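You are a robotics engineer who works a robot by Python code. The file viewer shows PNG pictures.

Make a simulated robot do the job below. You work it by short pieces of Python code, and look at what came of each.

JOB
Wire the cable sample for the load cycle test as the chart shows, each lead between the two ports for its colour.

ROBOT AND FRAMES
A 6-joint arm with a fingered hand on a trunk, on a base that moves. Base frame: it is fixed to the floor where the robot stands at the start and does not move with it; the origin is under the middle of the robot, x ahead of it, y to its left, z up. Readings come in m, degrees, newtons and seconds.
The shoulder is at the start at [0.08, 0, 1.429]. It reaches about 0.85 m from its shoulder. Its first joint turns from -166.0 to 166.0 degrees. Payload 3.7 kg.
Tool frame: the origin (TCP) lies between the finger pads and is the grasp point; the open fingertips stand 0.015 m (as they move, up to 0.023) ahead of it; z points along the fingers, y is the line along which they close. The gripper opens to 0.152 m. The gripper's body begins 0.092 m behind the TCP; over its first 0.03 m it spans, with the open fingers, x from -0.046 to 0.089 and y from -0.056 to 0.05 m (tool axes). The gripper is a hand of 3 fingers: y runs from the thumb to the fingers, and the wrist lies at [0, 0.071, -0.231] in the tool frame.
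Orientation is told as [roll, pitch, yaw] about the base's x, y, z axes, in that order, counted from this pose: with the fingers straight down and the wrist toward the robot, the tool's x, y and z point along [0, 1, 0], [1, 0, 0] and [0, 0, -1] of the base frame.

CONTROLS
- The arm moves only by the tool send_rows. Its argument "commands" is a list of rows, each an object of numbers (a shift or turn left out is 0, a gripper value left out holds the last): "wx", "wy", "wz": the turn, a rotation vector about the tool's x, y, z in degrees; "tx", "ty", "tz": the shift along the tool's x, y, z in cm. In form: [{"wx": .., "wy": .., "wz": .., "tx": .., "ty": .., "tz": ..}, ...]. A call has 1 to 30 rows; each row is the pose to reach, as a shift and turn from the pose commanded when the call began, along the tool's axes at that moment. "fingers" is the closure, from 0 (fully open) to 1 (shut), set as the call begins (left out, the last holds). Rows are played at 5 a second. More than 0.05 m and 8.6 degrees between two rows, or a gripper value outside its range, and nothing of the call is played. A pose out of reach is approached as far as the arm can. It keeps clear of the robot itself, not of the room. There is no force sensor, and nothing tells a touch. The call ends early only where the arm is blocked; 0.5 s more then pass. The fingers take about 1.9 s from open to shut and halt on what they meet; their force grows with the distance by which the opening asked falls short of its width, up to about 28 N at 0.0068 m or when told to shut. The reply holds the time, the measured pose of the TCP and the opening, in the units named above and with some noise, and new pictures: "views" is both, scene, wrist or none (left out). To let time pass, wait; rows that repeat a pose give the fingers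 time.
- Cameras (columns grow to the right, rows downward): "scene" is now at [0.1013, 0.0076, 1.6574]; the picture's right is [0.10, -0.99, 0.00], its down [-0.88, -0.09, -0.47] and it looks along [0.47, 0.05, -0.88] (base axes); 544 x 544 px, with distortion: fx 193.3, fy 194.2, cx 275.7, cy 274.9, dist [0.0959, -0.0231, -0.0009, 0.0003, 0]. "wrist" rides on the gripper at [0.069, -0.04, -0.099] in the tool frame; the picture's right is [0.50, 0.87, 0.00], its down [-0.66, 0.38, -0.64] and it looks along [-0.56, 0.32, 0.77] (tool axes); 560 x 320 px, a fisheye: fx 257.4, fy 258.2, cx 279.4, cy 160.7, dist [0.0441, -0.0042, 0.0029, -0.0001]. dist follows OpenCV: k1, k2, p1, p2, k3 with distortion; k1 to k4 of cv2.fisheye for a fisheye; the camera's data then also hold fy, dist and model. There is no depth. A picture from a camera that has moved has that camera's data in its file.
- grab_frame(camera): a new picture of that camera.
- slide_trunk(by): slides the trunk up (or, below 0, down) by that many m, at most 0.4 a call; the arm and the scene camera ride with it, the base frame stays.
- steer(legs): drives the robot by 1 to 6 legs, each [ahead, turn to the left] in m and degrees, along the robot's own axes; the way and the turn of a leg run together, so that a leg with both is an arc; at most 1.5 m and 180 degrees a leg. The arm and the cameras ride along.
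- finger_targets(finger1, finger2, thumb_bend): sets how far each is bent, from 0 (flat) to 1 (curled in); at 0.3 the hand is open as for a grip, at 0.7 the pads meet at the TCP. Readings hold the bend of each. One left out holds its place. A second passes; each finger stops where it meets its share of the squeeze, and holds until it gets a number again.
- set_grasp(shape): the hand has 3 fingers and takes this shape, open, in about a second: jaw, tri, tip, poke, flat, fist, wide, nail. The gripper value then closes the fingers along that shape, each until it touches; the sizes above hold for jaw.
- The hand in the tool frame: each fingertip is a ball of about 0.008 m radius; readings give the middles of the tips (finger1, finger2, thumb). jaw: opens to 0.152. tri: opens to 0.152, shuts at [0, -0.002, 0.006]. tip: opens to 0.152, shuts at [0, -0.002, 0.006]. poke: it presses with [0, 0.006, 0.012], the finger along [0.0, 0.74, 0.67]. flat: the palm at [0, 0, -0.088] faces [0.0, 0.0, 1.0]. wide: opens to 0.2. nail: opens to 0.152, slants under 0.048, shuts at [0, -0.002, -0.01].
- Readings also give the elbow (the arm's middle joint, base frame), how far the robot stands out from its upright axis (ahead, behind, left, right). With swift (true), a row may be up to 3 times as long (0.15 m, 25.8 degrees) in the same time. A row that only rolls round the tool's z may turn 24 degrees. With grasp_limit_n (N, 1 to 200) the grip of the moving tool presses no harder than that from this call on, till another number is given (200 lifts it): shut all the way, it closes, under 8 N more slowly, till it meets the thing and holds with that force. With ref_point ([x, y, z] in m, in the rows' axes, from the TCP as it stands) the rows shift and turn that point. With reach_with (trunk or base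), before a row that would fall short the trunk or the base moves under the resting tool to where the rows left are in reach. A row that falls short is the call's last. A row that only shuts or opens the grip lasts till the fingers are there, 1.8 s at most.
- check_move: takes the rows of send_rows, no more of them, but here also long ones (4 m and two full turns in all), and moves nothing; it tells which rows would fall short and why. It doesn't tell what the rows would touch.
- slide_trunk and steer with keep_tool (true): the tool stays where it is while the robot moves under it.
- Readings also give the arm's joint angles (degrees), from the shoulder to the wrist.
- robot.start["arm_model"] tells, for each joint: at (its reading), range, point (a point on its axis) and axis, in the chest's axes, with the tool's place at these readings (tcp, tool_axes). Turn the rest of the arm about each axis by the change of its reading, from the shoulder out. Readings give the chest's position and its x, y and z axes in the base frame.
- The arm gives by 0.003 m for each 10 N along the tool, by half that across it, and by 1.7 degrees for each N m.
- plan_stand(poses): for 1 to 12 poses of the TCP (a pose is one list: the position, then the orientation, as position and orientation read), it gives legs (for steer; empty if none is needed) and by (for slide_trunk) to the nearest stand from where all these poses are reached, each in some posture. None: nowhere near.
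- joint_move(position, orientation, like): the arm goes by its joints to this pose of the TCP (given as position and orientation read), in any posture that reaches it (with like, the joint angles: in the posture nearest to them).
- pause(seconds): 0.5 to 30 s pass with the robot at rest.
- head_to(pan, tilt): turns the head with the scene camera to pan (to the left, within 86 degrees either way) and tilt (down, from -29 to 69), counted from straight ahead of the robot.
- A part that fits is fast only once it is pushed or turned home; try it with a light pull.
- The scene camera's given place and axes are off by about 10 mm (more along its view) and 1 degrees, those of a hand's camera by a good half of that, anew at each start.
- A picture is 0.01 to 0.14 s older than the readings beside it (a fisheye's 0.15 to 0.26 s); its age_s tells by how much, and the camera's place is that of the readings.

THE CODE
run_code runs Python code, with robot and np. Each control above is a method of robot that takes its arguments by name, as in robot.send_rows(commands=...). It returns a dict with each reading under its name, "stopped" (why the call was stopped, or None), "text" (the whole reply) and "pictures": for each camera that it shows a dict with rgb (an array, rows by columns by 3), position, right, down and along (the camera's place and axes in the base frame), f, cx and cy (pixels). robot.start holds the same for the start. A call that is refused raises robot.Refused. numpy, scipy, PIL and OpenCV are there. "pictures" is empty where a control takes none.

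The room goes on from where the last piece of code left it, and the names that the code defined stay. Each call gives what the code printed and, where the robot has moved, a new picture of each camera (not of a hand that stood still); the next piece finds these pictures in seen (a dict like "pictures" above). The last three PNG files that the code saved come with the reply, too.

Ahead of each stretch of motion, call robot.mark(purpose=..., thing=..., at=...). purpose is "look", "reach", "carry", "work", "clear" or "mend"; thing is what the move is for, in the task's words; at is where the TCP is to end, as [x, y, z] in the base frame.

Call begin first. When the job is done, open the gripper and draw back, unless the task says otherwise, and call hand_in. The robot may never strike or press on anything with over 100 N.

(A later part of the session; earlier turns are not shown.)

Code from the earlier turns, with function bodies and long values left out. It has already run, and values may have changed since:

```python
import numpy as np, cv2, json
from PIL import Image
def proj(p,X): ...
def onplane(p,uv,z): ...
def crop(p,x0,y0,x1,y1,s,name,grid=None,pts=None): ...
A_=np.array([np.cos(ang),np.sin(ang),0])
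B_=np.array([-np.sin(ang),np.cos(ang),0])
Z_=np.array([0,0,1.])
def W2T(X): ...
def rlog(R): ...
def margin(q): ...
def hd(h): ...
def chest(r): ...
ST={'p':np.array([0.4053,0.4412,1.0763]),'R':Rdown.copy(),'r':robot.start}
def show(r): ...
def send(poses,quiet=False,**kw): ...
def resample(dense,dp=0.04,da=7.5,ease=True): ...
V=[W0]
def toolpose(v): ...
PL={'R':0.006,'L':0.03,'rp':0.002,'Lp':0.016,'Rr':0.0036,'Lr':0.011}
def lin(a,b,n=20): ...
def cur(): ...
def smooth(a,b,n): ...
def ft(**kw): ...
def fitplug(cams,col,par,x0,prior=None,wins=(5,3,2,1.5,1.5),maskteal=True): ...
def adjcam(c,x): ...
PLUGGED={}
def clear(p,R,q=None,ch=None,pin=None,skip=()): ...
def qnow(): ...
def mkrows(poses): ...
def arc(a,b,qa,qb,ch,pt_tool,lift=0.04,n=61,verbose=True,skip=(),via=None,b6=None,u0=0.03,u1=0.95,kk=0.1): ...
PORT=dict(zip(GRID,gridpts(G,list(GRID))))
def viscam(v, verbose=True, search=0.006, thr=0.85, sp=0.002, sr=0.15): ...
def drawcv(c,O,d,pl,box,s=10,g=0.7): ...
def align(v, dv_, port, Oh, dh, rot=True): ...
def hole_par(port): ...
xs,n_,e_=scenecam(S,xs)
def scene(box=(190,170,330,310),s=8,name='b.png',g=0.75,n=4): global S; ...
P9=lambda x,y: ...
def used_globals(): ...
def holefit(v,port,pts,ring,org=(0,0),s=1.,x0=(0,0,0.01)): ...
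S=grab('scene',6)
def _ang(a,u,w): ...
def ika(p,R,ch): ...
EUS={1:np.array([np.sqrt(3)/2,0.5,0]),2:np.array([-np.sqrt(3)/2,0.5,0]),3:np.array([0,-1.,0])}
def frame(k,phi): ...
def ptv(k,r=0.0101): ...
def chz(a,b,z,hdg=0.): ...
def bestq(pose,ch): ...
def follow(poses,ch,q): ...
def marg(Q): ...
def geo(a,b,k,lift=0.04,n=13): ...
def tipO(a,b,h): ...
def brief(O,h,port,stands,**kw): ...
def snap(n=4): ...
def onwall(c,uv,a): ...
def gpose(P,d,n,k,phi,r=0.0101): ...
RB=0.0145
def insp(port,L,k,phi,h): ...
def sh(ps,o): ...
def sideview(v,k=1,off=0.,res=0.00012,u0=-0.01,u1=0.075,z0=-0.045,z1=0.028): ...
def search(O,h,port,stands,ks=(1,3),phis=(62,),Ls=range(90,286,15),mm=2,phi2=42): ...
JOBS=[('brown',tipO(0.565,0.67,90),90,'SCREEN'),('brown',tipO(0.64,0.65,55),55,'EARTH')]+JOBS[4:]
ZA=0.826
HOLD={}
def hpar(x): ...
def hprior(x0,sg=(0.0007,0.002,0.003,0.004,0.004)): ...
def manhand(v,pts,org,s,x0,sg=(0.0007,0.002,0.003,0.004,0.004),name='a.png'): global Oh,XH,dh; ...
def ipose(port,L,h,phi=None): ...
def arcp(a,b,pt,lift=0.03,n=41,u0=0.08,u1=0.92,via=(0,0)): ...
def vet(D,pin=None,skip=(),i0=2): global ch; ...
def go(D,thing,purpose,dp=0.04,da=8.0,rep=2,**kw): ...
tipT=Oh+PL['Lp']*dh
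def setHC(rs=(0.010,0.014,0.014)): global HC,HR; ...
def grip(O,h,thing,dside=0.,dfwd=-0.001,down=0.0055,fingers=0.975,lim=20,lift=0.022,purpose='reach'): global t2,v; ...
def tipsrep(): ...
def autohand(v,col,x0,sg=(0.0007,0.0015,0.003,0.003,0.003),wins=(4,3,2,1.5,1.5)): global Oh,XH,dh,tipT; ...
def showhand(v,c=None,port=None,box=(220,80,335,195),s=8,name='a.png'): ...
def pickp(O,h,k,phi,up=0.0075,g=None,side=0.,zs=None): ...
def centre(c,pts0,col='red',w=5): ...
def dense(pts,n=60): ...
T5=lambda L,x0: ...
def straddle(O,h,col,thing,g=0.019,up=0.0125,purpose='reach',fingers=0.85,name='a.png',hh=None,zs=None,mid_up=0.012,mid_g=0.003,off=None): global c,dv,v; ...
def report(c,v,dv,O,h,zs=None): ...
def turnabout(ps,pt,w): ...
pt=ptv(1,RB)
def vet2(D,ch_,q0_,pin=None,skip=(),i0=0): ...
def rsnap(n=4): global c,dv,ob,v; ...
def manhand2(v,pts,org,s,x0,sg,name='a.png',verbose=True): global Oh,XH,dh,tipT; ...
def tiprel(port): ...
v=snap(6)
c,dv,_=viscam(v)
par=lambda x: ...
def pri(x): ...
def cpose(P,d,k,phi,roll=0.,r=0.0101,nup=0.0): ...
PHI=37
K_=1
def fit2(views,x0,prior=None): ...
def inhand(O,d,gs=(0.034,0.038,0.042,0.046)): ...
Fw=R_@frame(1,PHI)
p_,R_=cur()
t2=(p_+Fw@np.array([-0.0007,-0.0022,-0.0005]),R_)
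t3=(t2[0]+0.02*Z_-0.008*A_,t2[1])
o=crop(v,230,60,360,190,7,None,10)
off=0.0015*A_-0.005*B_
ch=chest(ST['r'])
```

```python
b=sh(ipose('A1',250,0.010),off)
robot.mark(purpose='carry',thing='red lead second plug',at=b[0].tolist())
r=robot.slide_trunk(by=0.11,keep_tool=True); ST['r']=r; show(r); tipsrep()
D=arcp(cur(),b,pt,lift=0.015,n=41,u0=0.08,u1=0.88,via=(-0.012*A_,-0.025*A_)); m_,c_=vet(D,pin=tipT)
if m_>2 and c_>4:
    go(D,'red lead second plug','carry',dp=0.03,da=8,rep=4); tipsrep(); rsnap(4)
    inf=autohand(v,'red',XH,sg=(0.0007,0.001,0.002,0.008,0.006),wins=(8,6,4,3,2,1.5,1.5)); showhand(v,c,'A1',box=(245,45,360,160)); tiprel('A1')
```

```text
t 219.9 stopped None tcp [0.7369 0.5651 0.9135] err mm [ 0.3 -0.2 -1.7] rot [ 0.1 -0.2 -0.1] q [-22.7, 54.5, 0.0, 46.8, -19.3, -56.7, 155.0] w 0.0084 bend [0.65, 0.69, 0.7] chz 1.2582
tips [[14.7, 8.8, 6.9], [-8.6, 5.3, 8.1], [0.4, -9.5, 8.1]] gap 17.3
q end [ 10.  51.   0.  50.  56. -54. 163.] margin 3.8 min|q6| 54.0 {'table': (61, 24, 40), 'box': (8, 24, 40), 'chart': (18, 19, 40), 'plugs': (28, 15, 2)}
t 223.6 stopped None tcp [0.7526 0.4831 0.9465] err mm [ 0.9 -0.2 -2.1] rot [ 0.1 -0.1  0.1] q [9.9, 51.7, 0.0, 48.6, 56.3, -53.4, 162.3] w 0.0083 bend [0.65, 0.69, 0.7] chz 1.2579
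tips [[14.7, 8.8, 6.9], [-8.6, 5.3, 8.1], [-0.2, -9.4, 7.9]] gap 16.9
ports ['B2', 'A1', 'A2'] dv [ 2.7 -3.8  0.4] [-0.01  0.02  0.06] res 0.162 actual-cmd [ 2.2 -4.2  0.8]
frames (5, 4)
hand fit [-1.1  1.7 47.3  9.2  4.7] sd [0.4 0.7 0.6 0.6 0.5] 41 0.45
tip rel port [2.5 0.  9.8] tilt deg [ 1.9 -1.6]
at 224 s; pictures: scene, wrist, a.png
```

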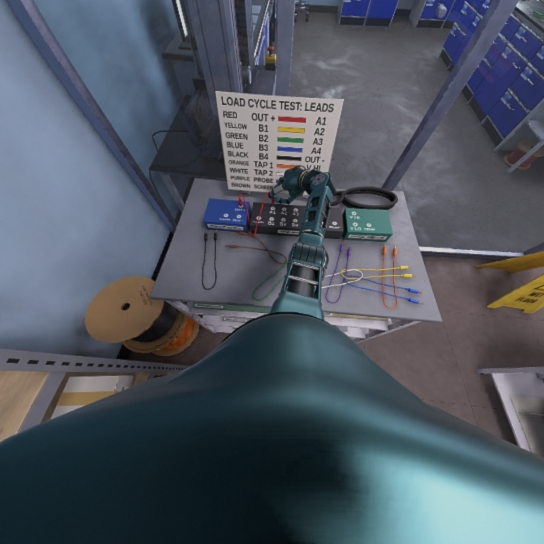

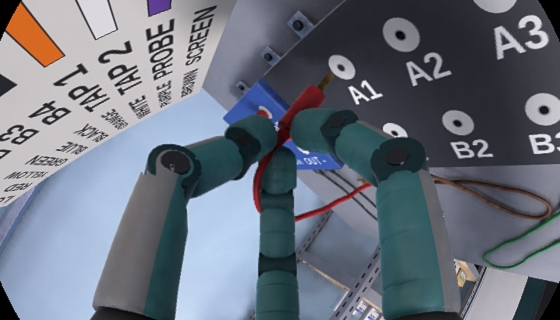

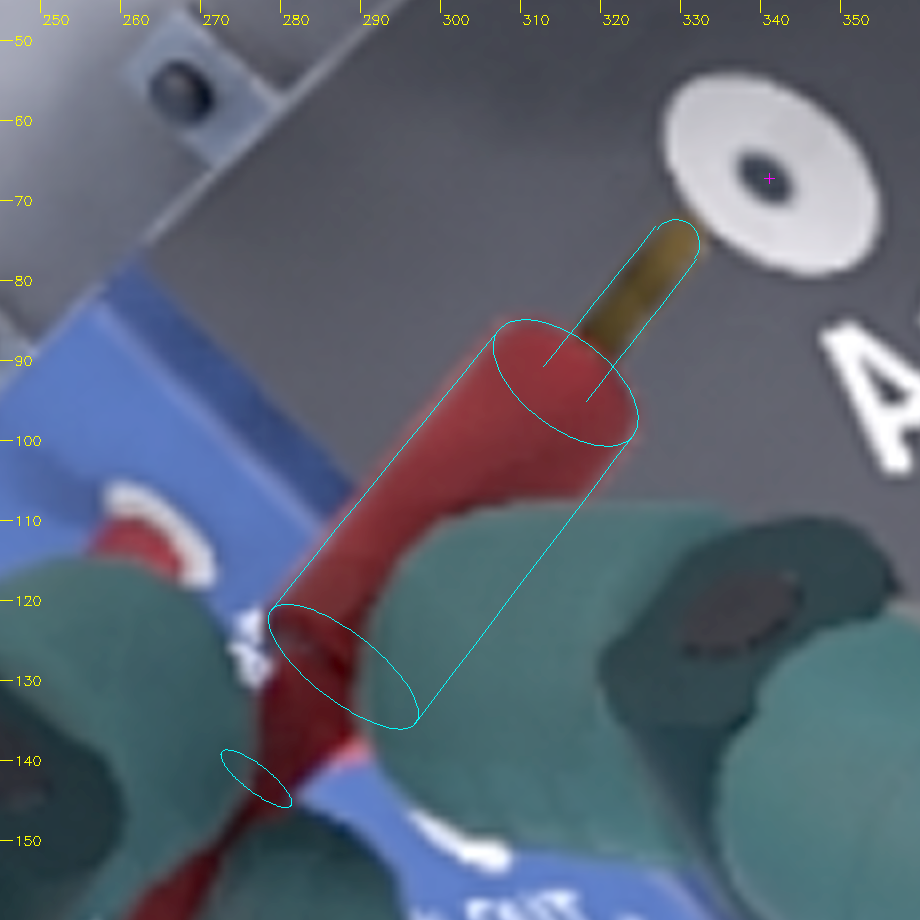

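```python
pts={'side':[(492,326),(423,412),(358,492),(292,587),(627,453),(598,490)],'front':[(512,321),(545,321),(590,339),(624,376),(638,410)],'apex':[(688,214),(706,225),(708,248)],'pin':[(650,243),(610,290),(692,268),(640,328)]}
manhand2(v,pts,(245,45),8,(-0.0005,0.0025,0.046,0.009,0.003),(0.0005,0.0007,0.0007,0.008,0.006),name=None); tiprel('A1'); showhand(v,c,'A1',box=(245,45,360,160),name='b.png'); XM=XH.copy()
inf=autohand(v,'red',(-0.0005,0.0025,0.046,XM[3],XM[4]),sg=(0.0004,0.0005,0.0005,0.008,0.006),wins=(2,1.5,1.5)); tiprel('A1')
```

```text
manfit [-0.3  2.5 45.8 11.1  5.4  1.7] sd [0.3 0.5 0.4 0.6 0.5 0.1] rms 0.38
tip rel port [ 3.  -3.2 11.2] tilt deg [ 1.9 -3.6]
hand fit [-0.8  2.4 46.3  9.5  5. ] sd [0.3 0.4 0.3 0.5 0.4] 43 0.42
tip rel port [ 2.8 -1.1 10.7] tilt deg [ 2.1 -1.9]
at 224 s; pictures: b.png
```

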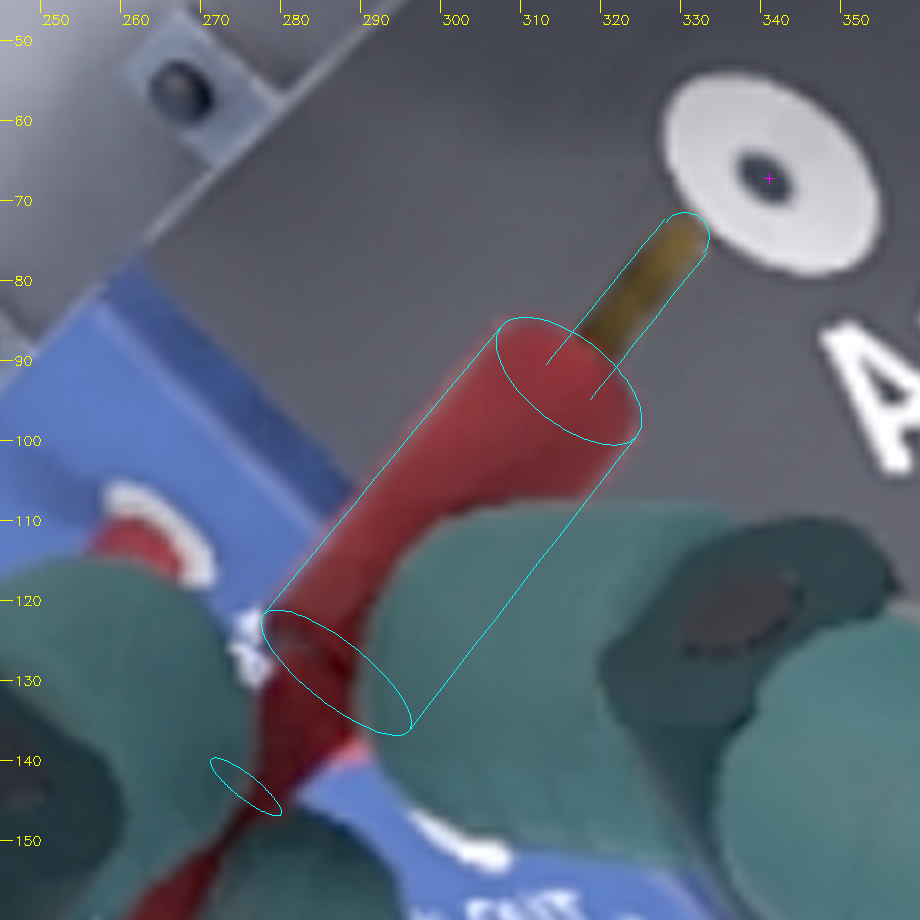

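```python
XH=(XH+XM)/2; Oh,dh,_=hpar(XH); tipT=Oh+0.018*dh
F=align(v,dv,'A1',Oh,dh); print(vet([F(0.006),F(0.002),F(-0.01),F(-0.028)],i0=0))
robot.mark(purpose='carry',thing='red lead second plug',at=F(-0.002)[0].tolist())
send([F(0.006),F(0.003),F(0.0),F(-0.002),F(-0.002),F(-0.002)]); tipsrep(); rsnap(4); tiprel('A1')
o=showhand(v,c,'A1',box=(270,45,360,135),s=10)
```

```text
q end [ 10.  54.   0.  35.  65. -49. 152.] margin 10.4 min|q6| 49.0 {'table': (57, 2, 3), 'box': (4, 2, 3), 'chart': (17, 19, 0), 'plugs': (117, 6, 3)}
(np.float64(10.435238560577972), 4)
t 224.8 stopped None tcp [0.7507 0.4806 0.9352] err mm [-0.4 -1.7 -0.1] rot [-0.  -0.2 -0. ] q [10.7, 53.2, 0.0, 41.6, 61.0, -52.1, 158.4] w 0.0083 bend [0.65, 0.69, 0.7] chz 1.258
tips [[14.7, 8.8, 6.9], [-8.6, 5.3, 8.1], [-0.2, -9.4, 7.9]] gap 16.9
ports ['B2', 'A2', 'OUT-'] dv [ 1.3 -3.4  1.1] [0.05 0.02 0.21] res 0.237 actual-cmd [ 1.8 -4.7  0.3]
frames (9, 1)
tip rel port [-0.3 -0.5 -2.5] tilt deg [ 0.2 -0. ]
at 225 s; pictures: scene, wrist, a.png
```

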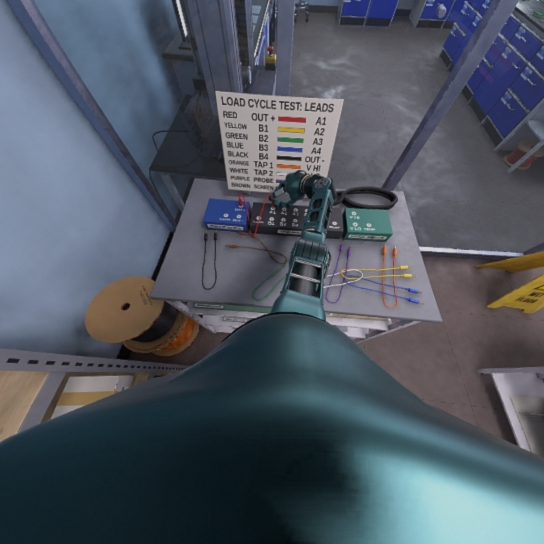

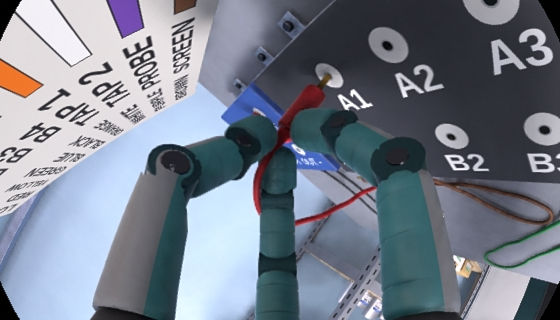

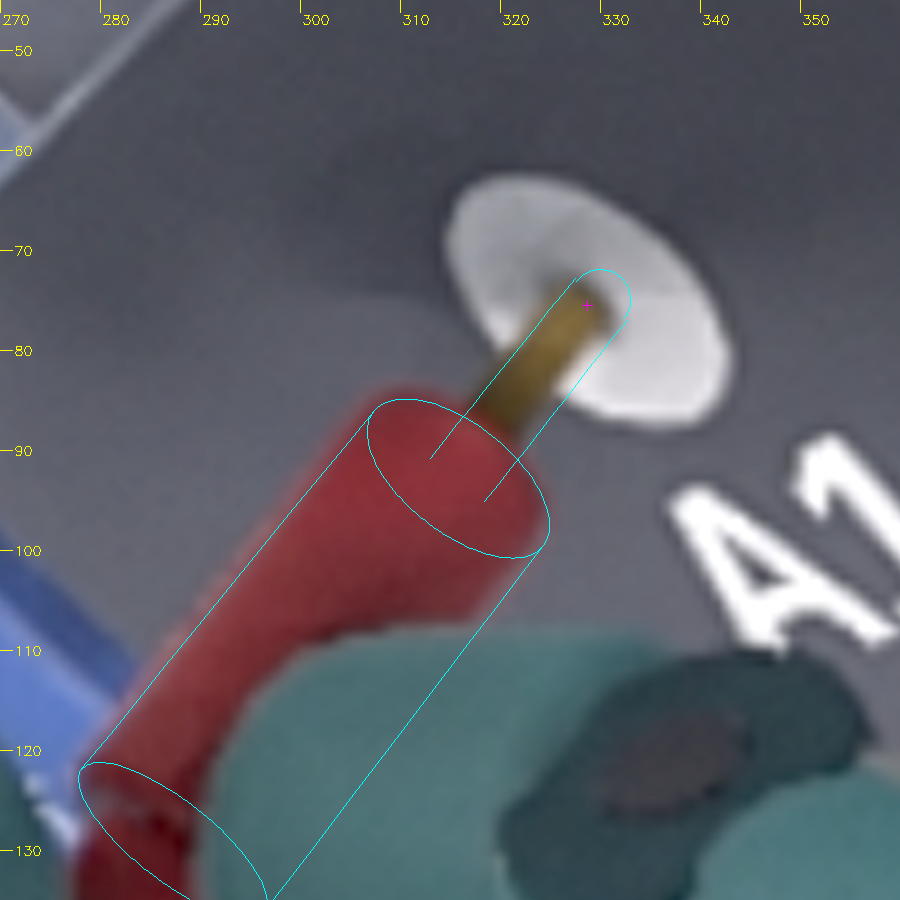

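```python
robot.mark(purpose='work',thing='red lead second plug into A1',at=F(-0.029)[0].tolist())
send([F(x_) for x_ in (-0.006,-0.011,-0.016,-0.021,-0.025,-0.029,-0.029,-0.029)]); tipsrep(); rsnap(4); tiprel('A1')
p,R=toolpose(v); t_=np.array(v['r']['fingertips']); print('tip centres rel port',(W2T(p+dv[:3]+t_@R.T-PORT['A1'])*1000).round(1))
o=crop(v,250,70,350,170,9,None,10); Image.fromarray((255*(o/255.)**0.6).astype(np.uint8)).save('a.png')
```

```text
t 226.9 stopped None tcp [0.7518 0.4794 0.915 ] err mm [ 0.7 -2.9  6.7] rot [ 0.3 -0.7 -0.2] q [10.7, 54.7, 0.0, 33.5, 66.6, -49.1, 150.3] w 0.0095 bend [0.65, 0.67, 0.7] chz 1.2593
tips [[14.7, 8.8, 6.9], [-10.0, 6.5, 8.7], [-0.2, -10.7, 7.4]] gap 19.8
ports ['SCREEN', 'B3', 'A2', 'A3'] dv [ 3.1 -3.1  0.3] [0.   0.03 0.26] res 0.201 actual-cmd [ 3.3 -5.3  7.6]
frames (8, 4)
tip rel port [  1.8  -0.8 -22.1] tilt deg [0.7 0.3]
tip centres rel port [[ -5.6 -17.   25.7]
 [ -8.7   1.6  42. ]
 [  9.7  -5.9  41.4]]
at 227 s; pictures: scene, wrist, a.png
```

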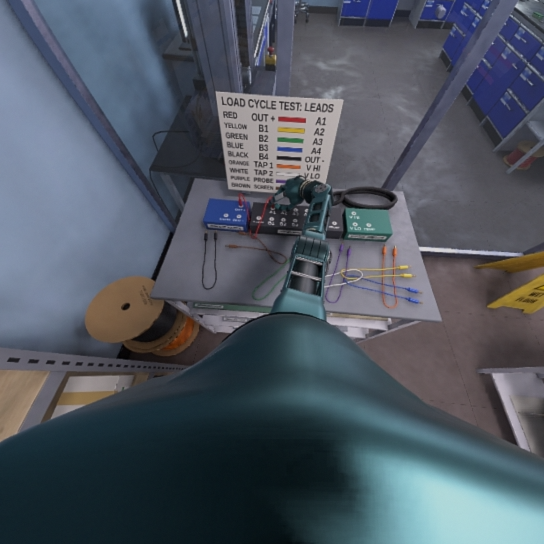

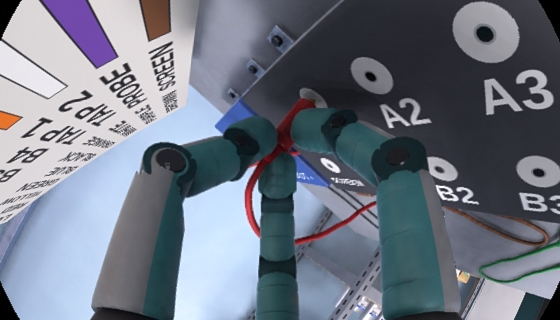

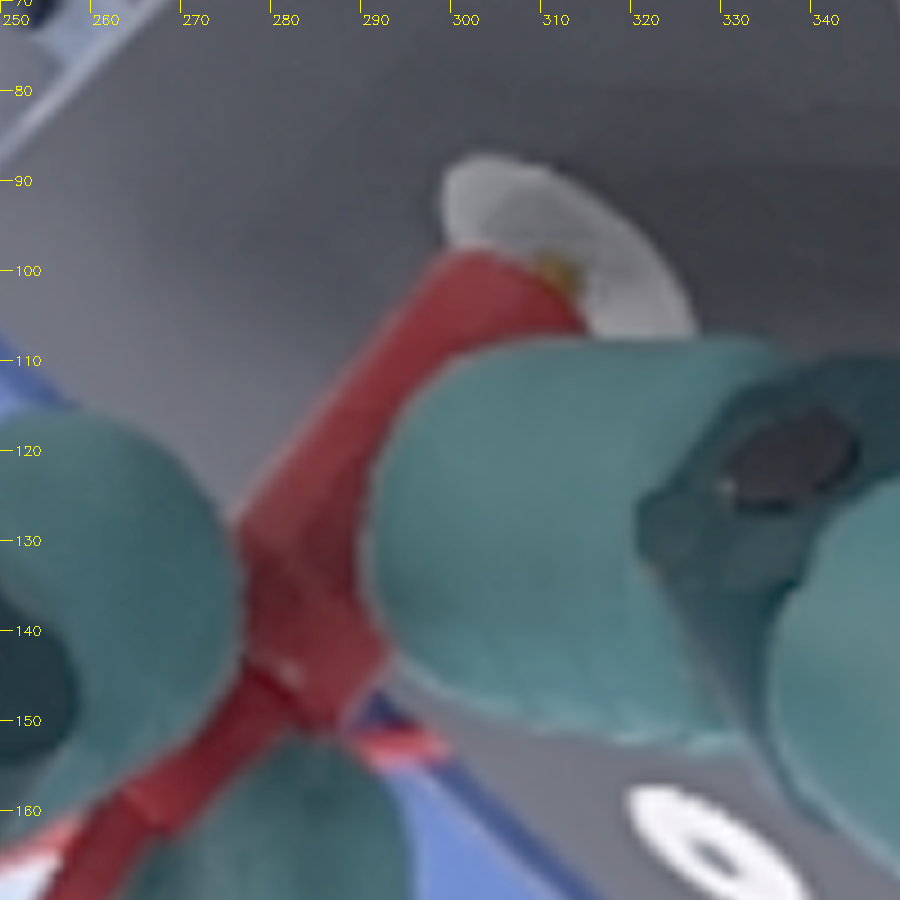

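```python
o_=0.0012*B_
send([F(-0.0315,o_),F(-0.0335,o_),F(-0.0335,o_),F(-0.0335,o_)]); tipsrep(); rsnap(4)
p,R=toolpose(v); t_=np.array(v['r']['fingertips']); print('tip centres rel port',(W2T(p+dv[:3]+t_@R.T-PORT['A1'])*1000).round(1))
o=crop(v,250,70,350,170,9,None,10); Image.fromarray((255*(o/255.)**0.6).astype(np.uint8)).save('a.png')
```

```text
t 227.8 stopped None tcp [0.7531 0.4819 0.9104] err mm [ 2.  -1.6  6.6] rot [ 0.4 -0.7 -0.1] q [10.6, 55.1, 0.0, 31.7, 67.7, -48.4, 148.6] w 0.0085 bend [0.65, 0.67, 0.7] chz 1.2593
tips [[14.7, 8.8, 6.9], [-10.0, 6.5, 8.7], [0.2, -10.3, 7.3]] gap 19.7
ports ['B3', 'A2', 'A3'] dv [ 3.2 -3.6 -1.4] [-0.   -0.02  0.39] res 0.261 actual-cmd [ 2.8 -5.5  7.6]
frames (6, 4)
tip centres rel port [[ -6.2 -16.   21.1]
 [ -9.2   2.6  37.4]
 [  8.9  -5.3  36.5]]
at 228 s; pictures: scene, wrist, a.png
```

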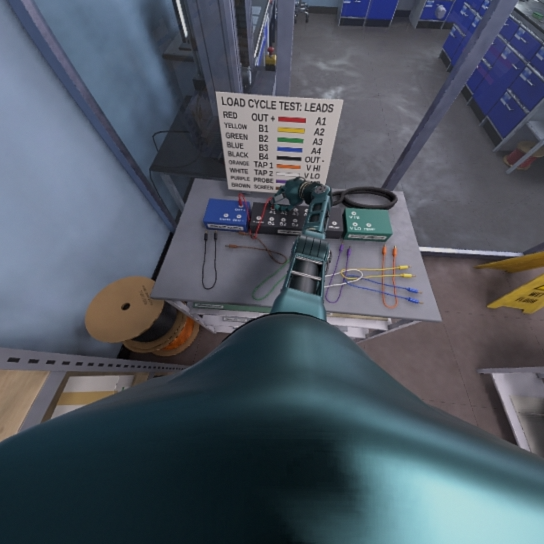

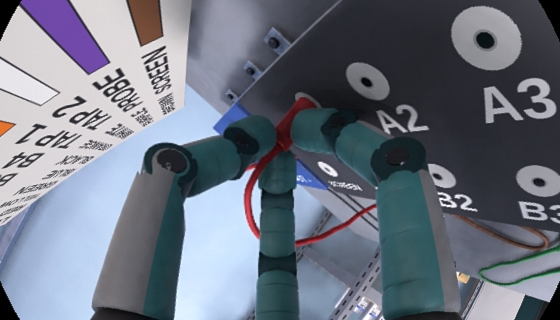

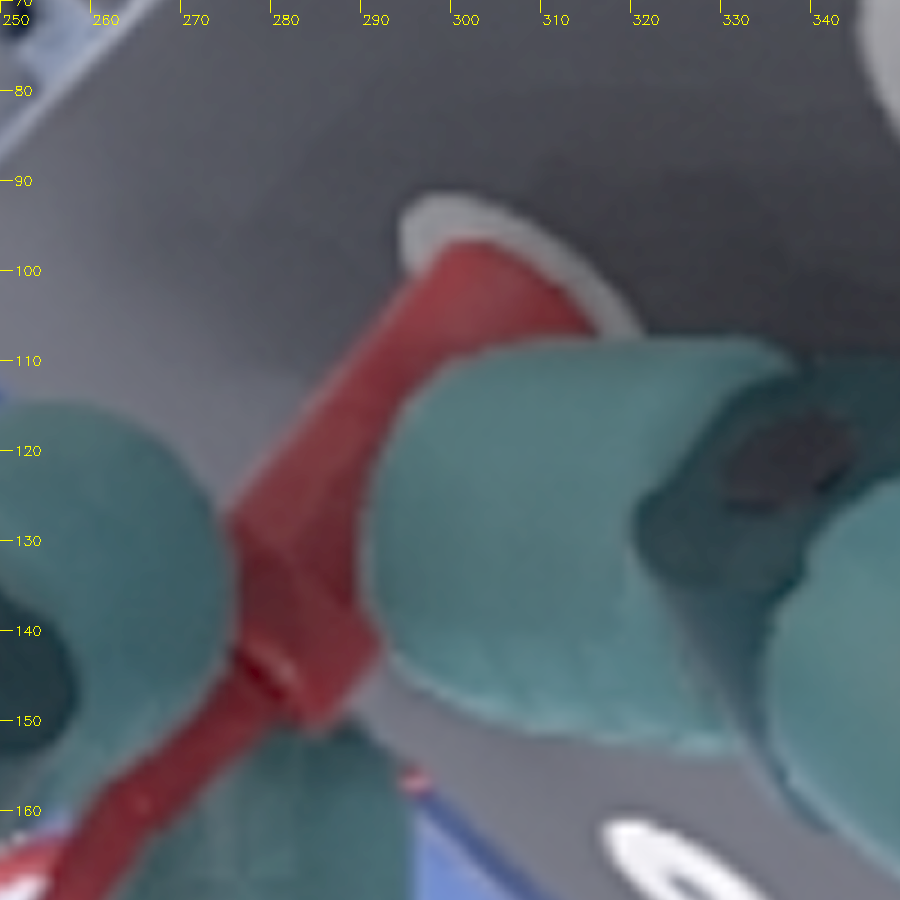

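```python
def depth(port,col,x0=0.016,name='a.png',box=None,wins=(4,3,2,1.5),cam=None):
    cc=c if cam is None else cam
    x,inf=fitplug([cc],col,hole_par(port),np.array([0,0,x0,0,0.]),prior=lambda x:np.array([x[0]/0.004,x[1]/0.004,(x[2]-x0)/0.01,x[3]/0.0005,x[4]/0.0005]),wins=wins)
    print('depth fit',(x*1000).round(1),'sd',(inf['sd']*1000).round(1),inf['n'],round(inf['rms'],2))
    u=proj(cc,PORT[port]+0.012*Z_)[0].round().astype(int); bx=np.array([u[0]-45,u[1]-45,u[0]+45,u[1]+45]) if box is None else np.array(box)
    if name: Image.fromarray(drawcv(cc,PORT[port],-Z_,PL,bx,10)).save(name)
    return x
depth('A1','red')
```

```text
depth fit [ 0.4 -2.  17.7  0.2  0.1] sd [0.9 2.9 0.4 0.2 0.5] 18 0.14
at 228 s; pictures: a.png
```

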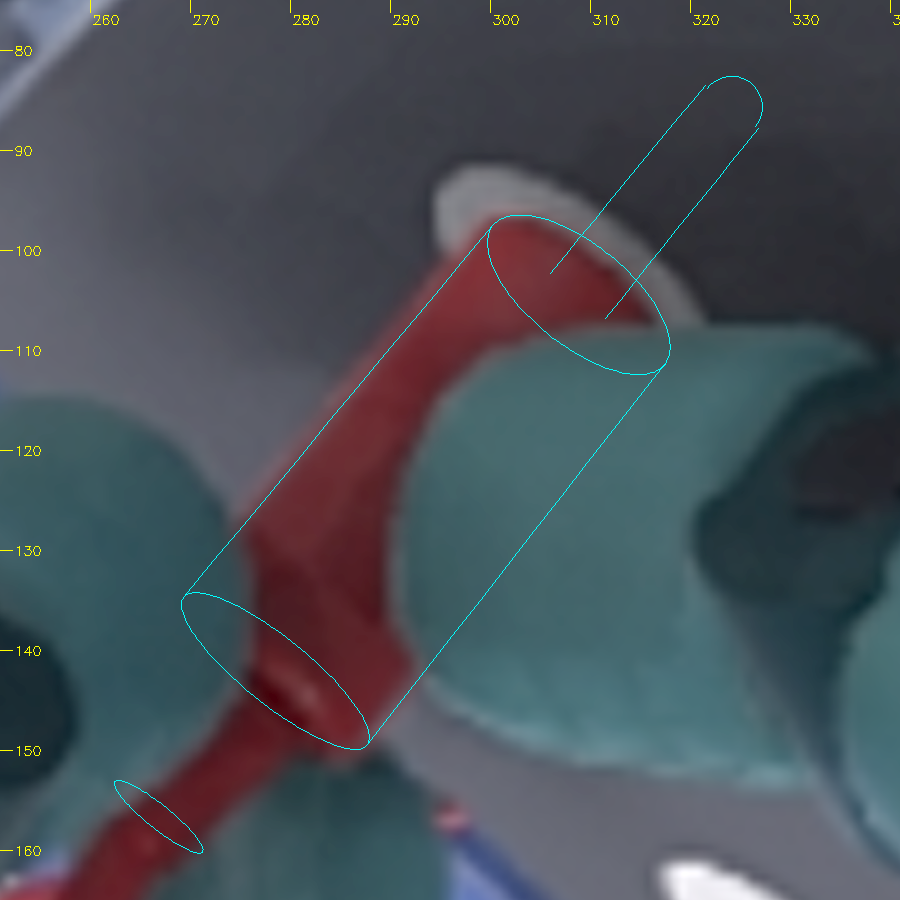

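```python
robot.mark(purpose='work',thing='light pull on red plug in A1',at=F(-0.0225)[0].tolist())
send([F(-0.027,o_),F(-0.0225,o_),F(-0.0225,o_),F(-0.0225,o_)]); tipsrep(); rsnap(4); depth('A1','red',0.017); PLUGGED['A1']='red'
```

```text
t 228.7 stopped None tcp [0.7517 0.4817 0.9118] err mm [ 0.5 -1.9 -3. ] rot [-0.1 -0.2 -0.2] q [10.5, 53.8, 0.0, 35.9, 64.5, -49.6, 152.6] w 0.0086 bend [0.65, 0.68, 0.7] chz 1.2589
tips [[14.7, 8.8, 6.9], [-9.3, 5.5, 9.1], [0.2, -10.3, 7.3]] gap 18.5
ports ['SCREEN', 'A2', 'A3'] dv [ 2.3 -3.9 -0.5] [ 0.09 -0.02  0.24] res 0.159 actual-cmd [ 2.2 -5.1 -2.2]
frames (4, 4)
depth fit [ 0.6 -0.4 17.6  0.2  0.1] sd [0.9 3.1 0.4 0.2 0.5] 19 0.11
at 229 s; pictures: scene, wrist, a.png
```

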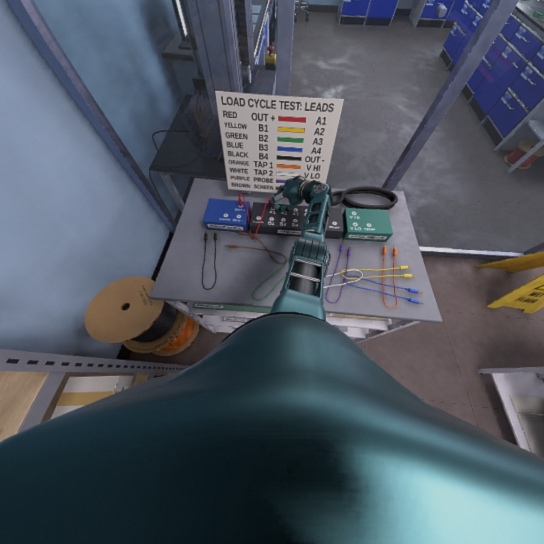

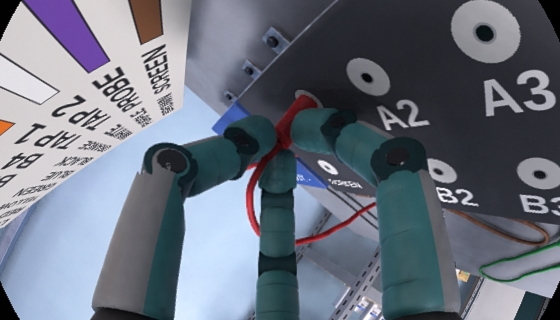

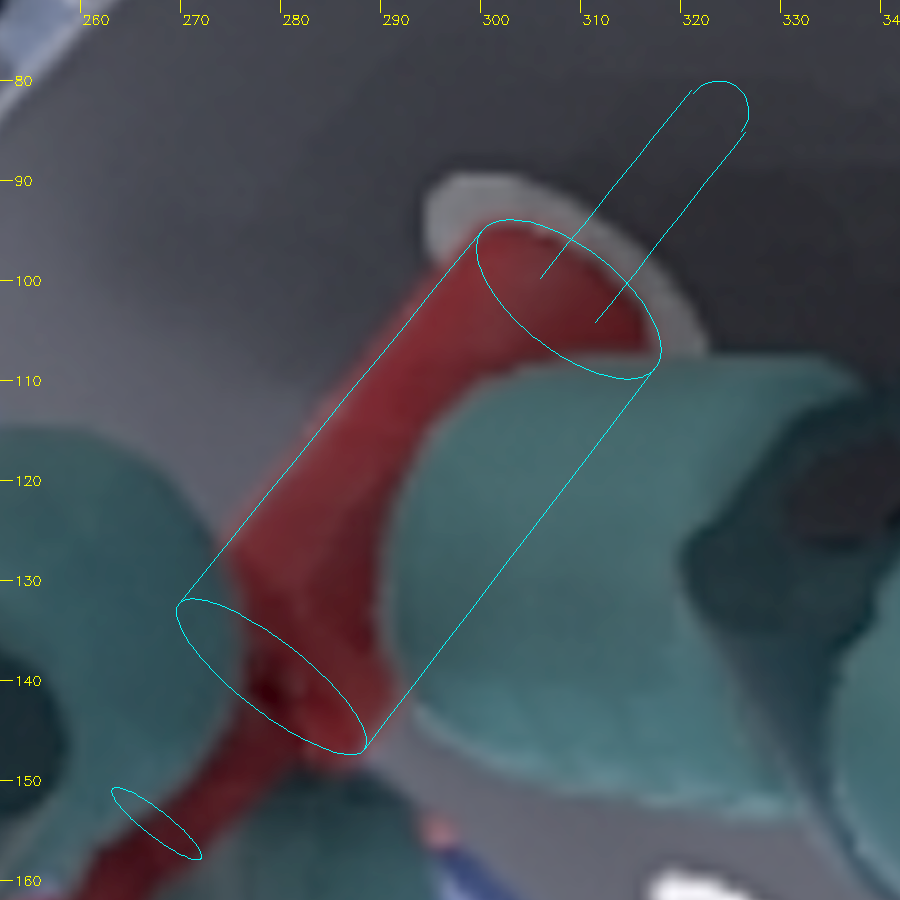

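```python
print(JOBS)
scene((190,180,430,310),5,'b.png',n=8)
```

```text
[('brown', array([0.805 , 0.3104, 0.8258]), 90, 'SCREEN'), ('brown', array([0.8542, 0.2653, 0.8258]), 55, 'EARTH'), ('black', array([0.8875, 0.3549, 0.8258]), 0, 'OUT-'), ('black', array([0.9063, 0.3902, 0.8258]), 0, 'B4'), ('green', array([0.6767, 0.0667, 0.8258]), -40, 'B2'), ('green', array([0.6401, 0.051 , 0.8258]), -40, 'A3'), ('white', array([0.5513, 0.1153, 0.8258]), 105, 'TAP2'), ('white', array([0.5121, 0.1225, 0.8258]), 105, 'VLO'), ('purple', array([ 0.6354, -0.1345,  0.8258]), -8, 'PROBE'), ('purple', array([ 0.6068, -0.1522,  0.8258]), -8, 'TEMP'), ('orange', array([ 0.5568, -0.2887,  0.8258]), -8, 'TAP1'), ('orange', array([ 0.5331, -0.3248,  0.8258]), -8, 'VHI'), ('yellow', array([ 0.4486, -0.3032,  0.8258]), -85, 'B1'), ('yellow', array([ 0.4109, -0.2888,  0.8258]), -85, 'A2'), ('blue', array([ 0.3538, -0.2665,  0.8258]), -98, 'B3'), ('blue', array([ 0.315 , -0.2436,  0.8258]), -98, 'A4')]
at 229 s; pictures: b.png
```

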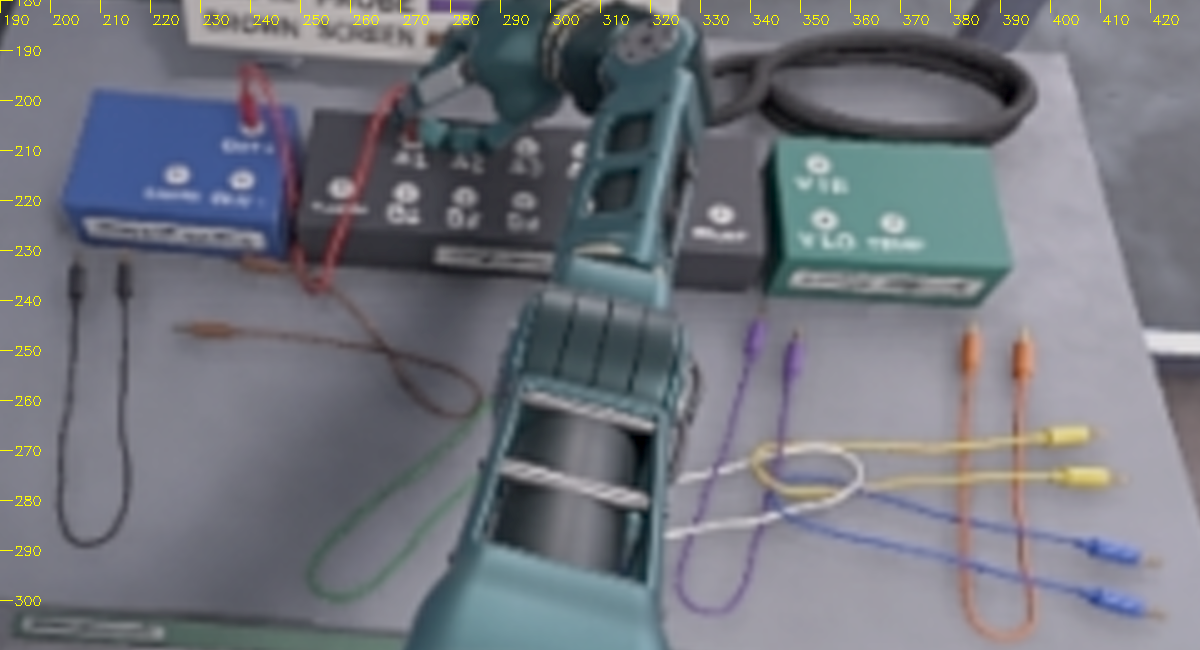

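```python
Sc=adjcam(S,xs)
def scplug(front,back,z=None,Sc_=None):
    z=ZA if z is None else z; X=onplane(Sc if Sc_ is None else Sc_,np.array([front,back],float),z); d=W2T(X[0]-X[1]); h=np.degrees(np.arctan2(d[1],d[0])); print(W2T(X[0]).round(4),round(h,1),'len',round(np.linalg.norm(d)*1000)); return X[0],h
OBb,hBb=scplug((228.3,245.7),(240,246.3)); OBa,hBa=scplug((238,232.3),(249,234.5))
OK1,hK1=scplug((205.5,232.3),(204.7,243)); OK2,hK2=scplug((214.8,232),(214.6,243))
def plan(O,h,port,stands,ks=(1,),phi=40,Ls=range(90,300,10),mm=3,top=12,dphi=12,zs=None,cmin=4):
    res=[]
    for st in stands:
        c_=chz(*st)
        for k in ks:
            a=pickp(O,h,k,phi,up=0.009,g=0.018,zs=zs); qs=[q for q in ika(*a,c_) if margin(q)>mm]
            if not qs: continue
            for L in Ls:
                ip=lambda hh,ph=phi+dphi:gpose(PORT[port]+hh*Z_,-Z_,hd(L),k,ph,RB)
                tail=[ip(0.05),ip(0.03),ip(0.028,phi+5),ip(0.045,phi+5)]
                if min(bestq(t,c_)[1] for t in tail)<mm: continue
                for q in qs:
                    D=geo(a,tail[0],k,0.03)+tail; Q=follow(D,c_,q)
                    if Q is None: continue
                    m=marg(Q); dq=np.abs(np.diff(Q,axis=0))
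                    if m<mm or dq.max()>45: continue
                    cl=[clear(*D[i],Q[i],c_) for i in (0,3,6,9,13,15,16)]
                    cb=min(x['box'][0] for x in cl[:4]); cc=min(x['chart'][0] for x in cl); cp=min(x['plugs'][0] for x in cl)
                    if min(cc,cp)<cmin: continue
                    res.append((round(float(np.degrees(np.linalg.norm(rlog(tail[0][1]@a[1].T))))),st,k,L,'m',round(float(m)),'box',cb,'chart',cc,'plugs',cp,Q[0].round().astype(int).tolist(),Q[13].round().astype(int).tolist()))
    res.sort(key=lambda r:(r[0],-r[5]))
    for r in res[:top]: print(r)
    return res
setHC((0.012,0.015,0.015))
st0=[(0.011,b,z) for b in (0.419,0.55,0.68) for z in (1.15,1.25,1.33)]
for port in ('EARTH','SCREEN'):
  for k in (1,2,3):
    print(port,k); plan(OBb,hBb,port,st0,ks=(k,),phi=40 if k!=2 else 55,dphi=12 if k!=2 else 3,top=4)
```

```text
[0.5721 0.6561 0.826 ] 92.8 len 49
[0.6461 0.6284 0.826 ] 82.6 len 50
[0.6295 0.7655 0.826 ] 10.6 len 56
[0.6359 0.7271 0.826 ] 12.0 len 58
EARTH 1
EARTH 2
(94, (0.011, 0.55, 1.15), 2, 110, 'm', 4, 'box', 21, 'chart', 90, 'plugs', 61, [2, 34, 0, 102, 13, -102, -138], [-35, 57, 0, 44, -78, -73, -152])
(94, (0.011, 0.68, 1.25), 2, 110, 'm', 4, 'box', 21, 'chart', 90, 'plugs', 61, [19, 30, 0, 86, 22, -87, -157], [-23, 39, 0, 60, -76, -61, -153])
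(96, (0.011, 0.55, 1.25), 2, 120, 'm', 12, 'box', 21, 'chart', 99, 'plugs', 63, [2, 26, 0, 93, 13, -85, -142], [-34, 45, 0, 49, -79, -61, -146])
(96, (0.011, 0.68, 1.33), 2, 120, 'm', 6, 'box', 21, 'chart', 99, 'plugs', 63, [19, 27, 0, 72, 23, -72, -163], [-21, 31, 0, 57, -81, -47, -142])
EARTH 3
(117, (0.011, 0.419, 1.25), 3, 160, 'm', 4, 'box', 22, 'chart', 118, 'plugs', 62, [1, 38, 0, 45, 90, -93, 83], [-34, 54, 0, 52, -10, -99, 52])
SCREEN 1
SCREEN 2
(94, (0.011, 0.419, 1.15), 2, 110, 'm', 7, 'box', 21, 'chart', 88, 'plugs', 40, [-15, 36, 0, 98, 3, -98, -126], [-34, 56, 0, 47, -78, -72, -154])
(94, (0.011, 0.55, 1.25), 2, 110, 'm', 7, 'box', 21, 'chart', 88, 'plugs', 40, [2, 26, 0, 93, 13, -85, -142], [-22, 39, 0, 61, -75, -60, -153])
(96, (0.011, 0.419, 1.25), 2, 120, 'm', 16, 'box', 21, 'chart', 96, 'plugs', 43, [-15, 28, 0, 89, 3, -81, -127], [-34, 44, 0, 51, -79, -60, -147])
(96, (0.011, 0.55, 1.33), 2, 120, 'm', 11, 'box', 21, 'chart', 96, 'plugs', 43, [2, 23, 0, 80, 14, -70, -145], [-20, 31, 0, 58, -81, -46, -143])
SCREEN 3
(105, (0.011, 0.419, 1.25), 3, 120, 'm', 4, 'box', 22, 'chart', 93, 'plugs', 50, [1, 38, 0, 45, 90, -93, 83], [-26, 65, 0, 29, -12, -93, 85])
at 229 s; pictures: none, as the robot has not moved
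```

```python
P0=dict(PLUGGED)
def withp(extra,*a,**k):
    PLUGGED.update({e:'x' for e in extra}); 
    try: return plan(*a,**k)
    finally:
        for e in extra: PLUGGED.pop(e)
stA=[(0.011,0.419,z) for z in (1.15,1.25,1.33)]; stB=[(0.011,b,z) for b in (0.56,0.62) for z in (1.18,1.25,1.33)]
print('black->OUT- here, SCREEN in'); withp(['SCREEN'],OK2,hK2,'OUT-',stA,ks=(1,),top=4,cmin=-30); withp(['SCREEN'],OK2,hK2,'OUT-',stA,ks=(2,),phi=48,dphi=6,top=4,cmin=-30)
print('black->OUT- left stand'); withp(['SCREEN'],OK2,hK2,'OUT-',stB,ks=(1,),top=4,cmin=-30); withp(['SCREEN'],OK2,hK2,'OUT-',stB,ks=(2,),phi=48,dphi=6,top=6,cmin=-30)
print('brownB->SCREEN'); plan(OBb,hBb,'SCREEN',stA+stB,ks=(2,),phi=48,dphi=6,top=8)
print('brownB->EARTH'); plan(OBb,hBb,'EARTH',stA+stB,ks=(2,),phi=48,dphi=6,top=8)
```

```text
black->OUT- here, SCREEN in
(128, (0.011, 0.419, 1.15), 1, 280, 'm', 16, 'box', 9, 'chart', 17, 'plugs', 0, [-29, 33, 0, 95, 25, -93, 71], [1, 62, 0, 39, 72, -70, 151])
(133, (0.011, 0.419, 1.25), 1, 270, 'm', 19, 'box', 9, 'chart', 37, 'plugs', -6, [-29, 26, 0, 84, 26, -76, 63], [1, 48, 0, 46, 72, -58, 148])
(139, (0.011, 0.419, 1.33), 1, 260, 'm', 22, 'box', 9, 'chart', 57, 'plugs', 1, [-29, 25, 0, 68, 29, -61, 55], [-1, 40, 0, 45, 77, -45, 141])
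(139, (0.011, 0.419, 1.25), 1, 260, 'm', 3, 'box', 9, 'chart', 57, 'plugs', 1, [-29, 26, 0, 84, 26, -76, 63], [-1, 39, 0, 65, 61, -51, 164])
(140, (0.011, 0.419, 1.25), 2, 130, 'm', 10, 'box', 1, 'chart', 103, 'plugs', 33, [-41, 41, 0, 61, -39, -101, -26], [-39, 46, 0, 49, -73, -57, -149])
(146, (0.011, 0.419, 1.33), 2, 140, 'm', 22, 'box', 1, 'chart', 107, 'plugs', 37, [-41, 44, 0, 39, -38, -86, -14], [-38, 39, 0, 47, -79, -43, -140])
(146, (0.011, 0.419, 1.25), 2, 140, 'm', 7, 'box', 1, 'chart', 107, 'plugs', 37, [-41, 41, 0, 61, -39, -101, -26], [-38, 38, 0, 66, -62, -49, -165])
(152, (0.011, 0.419, 1.33), 2, 150, 'm', 14, 'box', 1, 'chart', 112, 'plugs', 39, [-41, 44, 0, 39, -38, -86, -14], [-35, 30, 0, 62, -66, -33, -158])
black->OUT- left stand
(133, (0.011, 0.56, 1.18), 1, 270, 'm', 9, 'box', 9, 'chart', 37, 'plugs', -6, [-10, 23, 0, 105, 35, -100, 58], [15, 55, 0, 48, 73, -74, 152])
(133, (0.011, 0.62, 1.18), 1, 270, 'm', 4, 'box', 9, 'chart', 37, 'plugs', -6, [-2, 22, 0, 107, 40, -105, 53], [21, 62, 0, 33, 76, -78, 142])
(139, (0.011, 0.56, 1.25), 1, 260, 'm', 16, 'box', 9, 'chart', 57, 'plugs', 1, [-10, 19, 0, 97, 35, -89, 51], [15, 43, 0, 57, 70, -64, 152])
(139, (0.011, 0.62, 1.25), 1, 260, 'm', 14, 'box', 9, 'chart', 57, 'plugs', 1, [-2, 18, 0, 98, 38, -94, 45], [21, 48, 0, 47, 74, -68, 145])
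(122, (0.011, 0.62, 1.25), 2, 100, 'm', 8, 'box', 1, 'chart', 82, 'plugs', 19, [-19, 23, 0, 95, -37, -100, -52], [-23, 51, 0, 40, -78, -69, -140])
(128, (0.011, 0.62, 1.33), 2, 110, 'm', 20, 'box', 1, 'chart', 88, 'plugs', 23, [-19, 20, 0, 81, -36, -87, -42], [-22, 42, 0, 40, -82, -57, -133])
(128, (0.011, 0.62, 1.25), 2, 110, 'm', 9, 'box', 1, 'chart', 88, 'plugs', 23, [-19, 23, 0, 95, -37, -100, -52], [-22, 40, 0, 62, -71, -62, -155])
(128, (0.011, 0.56, 1.25), 2, 110, 'm', 7, 'box', 1, 'chart', 88, 'plugs', 23, [-27, 26, 0, 88, -39, -102, -45], [-28, 46, 0, 49, -75, -66, -147])
(134, (0.011, 0.62, 1.33), 2, 120, 'm', 21, 'box', 1, 'chart', 96, 'plugs', 28, [-19, 20, 0, 81, -36, -87, -42], [-21, 32, 0, 60, -74, -48, -148])
(134, (0.011, 0.56, 1.33), 2, 120, 'm', 19, 'box', 1, 'chart', 96, 'plugs', 28, [-27, 24, 0, 74, -37, -90, -35], [-27, 38, 0, 48, -79, -53, -139])
brownB->SCREEN
(96, (0.011, 0.56, 1.25), 2, 100, 'm', 12, 'box', 20, 'chart', 80, 'plugs', 42, [7, 26, 0, 90, 22, -83, -143], [-21, 48, 0, 46, -77, -67, -144])
(96, (0.011, 0.56, 1.18), 2, 90, 'm', 6, 'box', 20, 'chart', 75, 'plugs', 29, [7, 30, 0, 98, 22, -95, -139], [-21, 62, 0, 32, -78, -77, -142])
(96, (0.011, 0.62, 1.18), 2, 90, 'm', 6, 'box', 20, 'chart', 75, 'plugs', 29, [15, 32, 0, 94, 26, -96, -145], [-15, 55, 0, 47, -75, -73, -151])
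(96, (0.011, 0.62, 1.25), 2, 100, 'm', 6, 'box', 20, 'chart', 80, 'plugs', 42, [15, 27, 0, 86, 26, -85, -150], [-14, 43, 0, 56, -73, -63, -151])
(96, (0.011, 0.56, 1.18), 2, 100, 'm', 5, 'box', 20, 'chart', 80, 'plugs', 42, [7, 30, 0, 98, 22, -95, -139], [-21, 49, 0, 59, -71, -71, -159])
(97, (0.011, 0.56, 1.33), 2, 110, 'm', 14, 'box', 20, 'chart', 87, 'plugs', 45, [7, 23, 0, 76, 23, -68, -150], [-20, 39, 0, 45, -80, -55, -137])
(97, (0.011, 0.419, 1.15), 2, 110, 'm', 8, 'box', 20, 'chart', 87, 'plugs', 45, [-12, 34, 0, 99, 11, -95, -124], [-33, 56, 0, 50, -73, -73, -156])
(97, (0.011, 0.62, 1.33), 2, 110, 'm', 8, 'box', 20, 'chart', 87, 'plugs', 45, [15, 25, 0, 72, 27, -70, -158], [-13, 35, 0, 54, -77, -49, -144])
brownB->EARTH
(96, (0.011, 0.62, 1.18), 2, 100, 'm', 7, 'box', 20, 'chart', 82, 'plugs', 58, [15, 32, 0, 94, 26, -96, -145], [-28, 58, 0, 40, -77, -76, -147])
(97, (0.011, 0.62, 1.25), 2, 110, 'm', 10, 'box', 20, 'chart', 89, 'plugs', 61, [15, 27, 0, 86, 26, -85, -150], [-28, 45, 0, 51, -75, -65, -148])
(97, (0.011, 0.56, 1.18), 2, 110, 'm', 8, 'box', 20, 'chart', 89, 'plugs', 61, [7, 30, 0, 98, 22, -95, -139], [-33, 55, 0, 47, -74, -72, -151])
(97, (0.011, 0.62, 1.18), 2, 110, 'm', 3, 'box', 20, 'chart', 89, 'plugs', 61, [15, 32, 0, 94, 26, -96, -145], [-28, 47, 0, 63, -70, -70, -162])
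(99, (0.011, 0.62, 1.33), 2, 120, 'm', 11, 'box', 20, 'chart', 97, 'plugs', 63, [15, 25, 0, 72, 27, -70, -158], [-27, 37, 0, 50, -79, -52, -140])
(99, (0.011, 0.56, 1.25), 2, 120, 'm', 10, 'box', 20, 'chart', 97, 'plugs', 63, [7, 26, 0, 90, 22, -83, -143], [-33, 43, 0, 55, -72, -61, -152])
(99, (0.011, 0.62, 1.25), 2, 120, 'm', 3, 'box', 20, 'chart', 97, 'plugs', 63, [15, 27, 0, 86, 26, -85, -150], [-27, 36, 0, 68, -67, -58, -161])
(101, (0.011, 0.56, 1.33), 2, 130, 'm', 12, 'box', 20, 'chart', 103, 'plugs', 66, [7, 23, 0, 76, 23, -68, -150], [-31, 35, 0, 54, -76, -47, -144])
at 229 s; pictures: none, as the robot has not moved
```

```python
for z in (1.2,1.258,1.33):
    c_=chz(0.011,0.419,z)
    print(z,[(L,round(min(bestq(gpose(PORT['EARTH']+hh*Z_,-Z_,hd(L),2,54,RB),c_)[1] for hh in (0.05,0.028)))) for L in range(120,200,10)])
r_=plan(OBb,hBb,'SCREEN',[(0.011,0.419,1.258)],ks=(2,),phi=48,dphi=6,Ls=range(100,170,10))
K_=2; PHI=48; ch=chest(ST['r']); setHC((0.019,0.019,0.019))
tg=pickp(OBb,hBb,2,PHI,up=0.035,g=0.026); print([q.round() for q in ika(*tg,ch)], clear(*pickp(OBb,hBb,2,PHI,up=0.009,g=0.018)))
```

```text
1.2 [(120, -99), (130, 25), (140, 8), (150, 6), (160, 11), (170, 26), (180, 46), (190, 52)]
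1.258 [(120, -99), (130, -99), (140, 22), (150, 13), (160, 19), (170, 20), (180, 49), (190, 59)]
1.33 [(120, -99), (130, -99), (140, -99), (150, 29), (160, 29), (170, 11), (180, 58), (190, 68)]
(99, (0.011, 0.419, 1.258), 2, 120, 'm', 15, 'box', 20, 'chart', 95, 'plugs', 46, [-12, 26, 0, 87, 11, -76, -127], [-33, 44, 0, 53, -74, -60, -149])
(101, (0.011, 0.419, 1.258), 2, 130, 'm', 6, 'box', 20, 'chart', 102, 'plugs', 49, [-12, 26, 0, 87, 11, -76, -127], [-31, 35, 0, 69, -64, -53, -163])
[array([ -11.,   27.,    0.,   91.,   11.,  -81., -127.]), array([ -11.,   27.,    0.,   91., -169.,   81.,   53.])] {'table': (-1, 0), 'box': (18, 16), 'chart': (193, 16), 'plugs': (122, 16)}
at 229 s; pictures: none, as the robot has not moved
```

```python
def retreat_pose(k,back=0.03,up=0.035):
    p_,R_=cur(); e=R_@EUS[k]; e[2]=0; e/=np.linalg.norm(e); return (p_+back*e+up*Z_,R_)
rt=retreat_pose(1); qa=follow([rt],ch,qnow())[0]; qb=bestq(tg,ch)[0]
for lift in (0.03,0.06,0.09):
  for b6 in (0,25):
    print(lift,b6,end=' '); D=arc(rt,tg,qa,qb,ch,np.array([0,0,0.01]),lift=lift,b6=b6,via=(-0.08*A_,np.zeros(3)),u0=0.05,u1=0.9)
```

```text
0.03 0 q end [ -11.   27.    0.   91.   11.  -81. -127.] margin 4 min|q6| 57.0 max dq 8.9 {'table': (25, 0, 60), 'box': (18, 16, 60), 'chart': (30, 19, 0), 'plugs': (33, 12, 0)}
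0.03 25 q end [ -11.   27.    0.   91.   11.  -81. -127.] margin 4 min|q6| 35.0 max dq 11.1 {'table': (18, 19, 40), 'box': (18, 16, 60), 'chart': (30, 19, 0), 'plugs': (33, 12, 0)}
0.06 0 q end [ -11.   27.    0.   91.   11.  -81. -127.] margin 3 min|q6| 57.0 max dq 8.9 {'table': (25, 0, 60), 'box': (18, 16, 60), 'chart': (30, 19, 0), 'plugs': (33, 12, 0)}
0.06 25 q end [ -11.   27.    0.   91.   11.  -81. -127.] margin 3 min|q6| 40.0 max dq 10.7 {'table': (25, 0, 60), 'box': (18, 16, 60), 'chart': (30, 19, 0), 'plugs': (33, 12, 0)}
0.09 0 q end [ -11.   27.    0.   91.   11.  -81. -127.] margin 3 min|q6| 57.0 max dq 8.9 {'table': (25, 0, 60), 'box': (18, 16, 60), 'chart': (30, 19, 0), 'plugs': (33, 12, 0)}
0.09 25 q end [ -11.   27.    0.   91.   11.  -81. -127.] margin 3 min|q6| 45.0 max dq 10.4 {'table': (25, 0, 60), 'box': (18, 16, 60), 'chart': (30, 19, 0), 'plugs': (33, 12, 0)}
at 229 s; pictures: none, as the robot has not moved
```

```python
D=arc(rt,tg,qa,qb,ch,np.array([0,0,0.01]),lift=0.06,b6=15,via=(-0.08*A_,np.zeros(3)),u0=0.05,u1=0.9)
robot.mark(purpose='clear',thing='red plug in A1',at=rt[0].tolist())
send(smooth(cur(),rt,4),fingers=0.86)
rs=resample(D,dp=0.04,da=12); print(len(rs),robot.check_move(commands=mkrows(rs))['text'][:100])
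robot.mark(purpose='reach',thing='brown lead first plug',at=tg[0].tolist())
send(rs+[tg]*(min(3,30-len(rs))),swift=True); v=snap(6); V.append(v); c,dv,ob=viscam(v)
```

```text
q end [ -11.   27.    0.   91.   11.  -81. -127.] margin 3 min|q6| 57.0 max dq 9.6 {'table': (25, 0, 60), 'box': (18, 16, 60), 'chart': (30, 19, 0), 'plugs': (33, 12, 0)}
t 230.0 stopped None tcp [0.7381 0.4562 0.9482] err mm [-0.3 -0.1 -1.6] rot [ 0.  -0.2 -0. ] q [13.4, 51.1, 0.0, 49.2, 59.0, -57.2, 162.5] w 0.022 bend [0.65, 0.64, 0.64] chz 1.2585
Traceback (most recent call last):
  File "code190", line 5, in <module>
    rs=resample(D,dp=0.04,da=12); print(len(rs),robot.check_move(commands=mkrows(rs))['text'][:100])
                                                ~~~~~~~~~~~~~~~~^^^^^^^^^^^^^^^^^^^^^
Refused: the rows must be a list of 1 to 30 entries
at 230 s; pictures: scene, wrist
```

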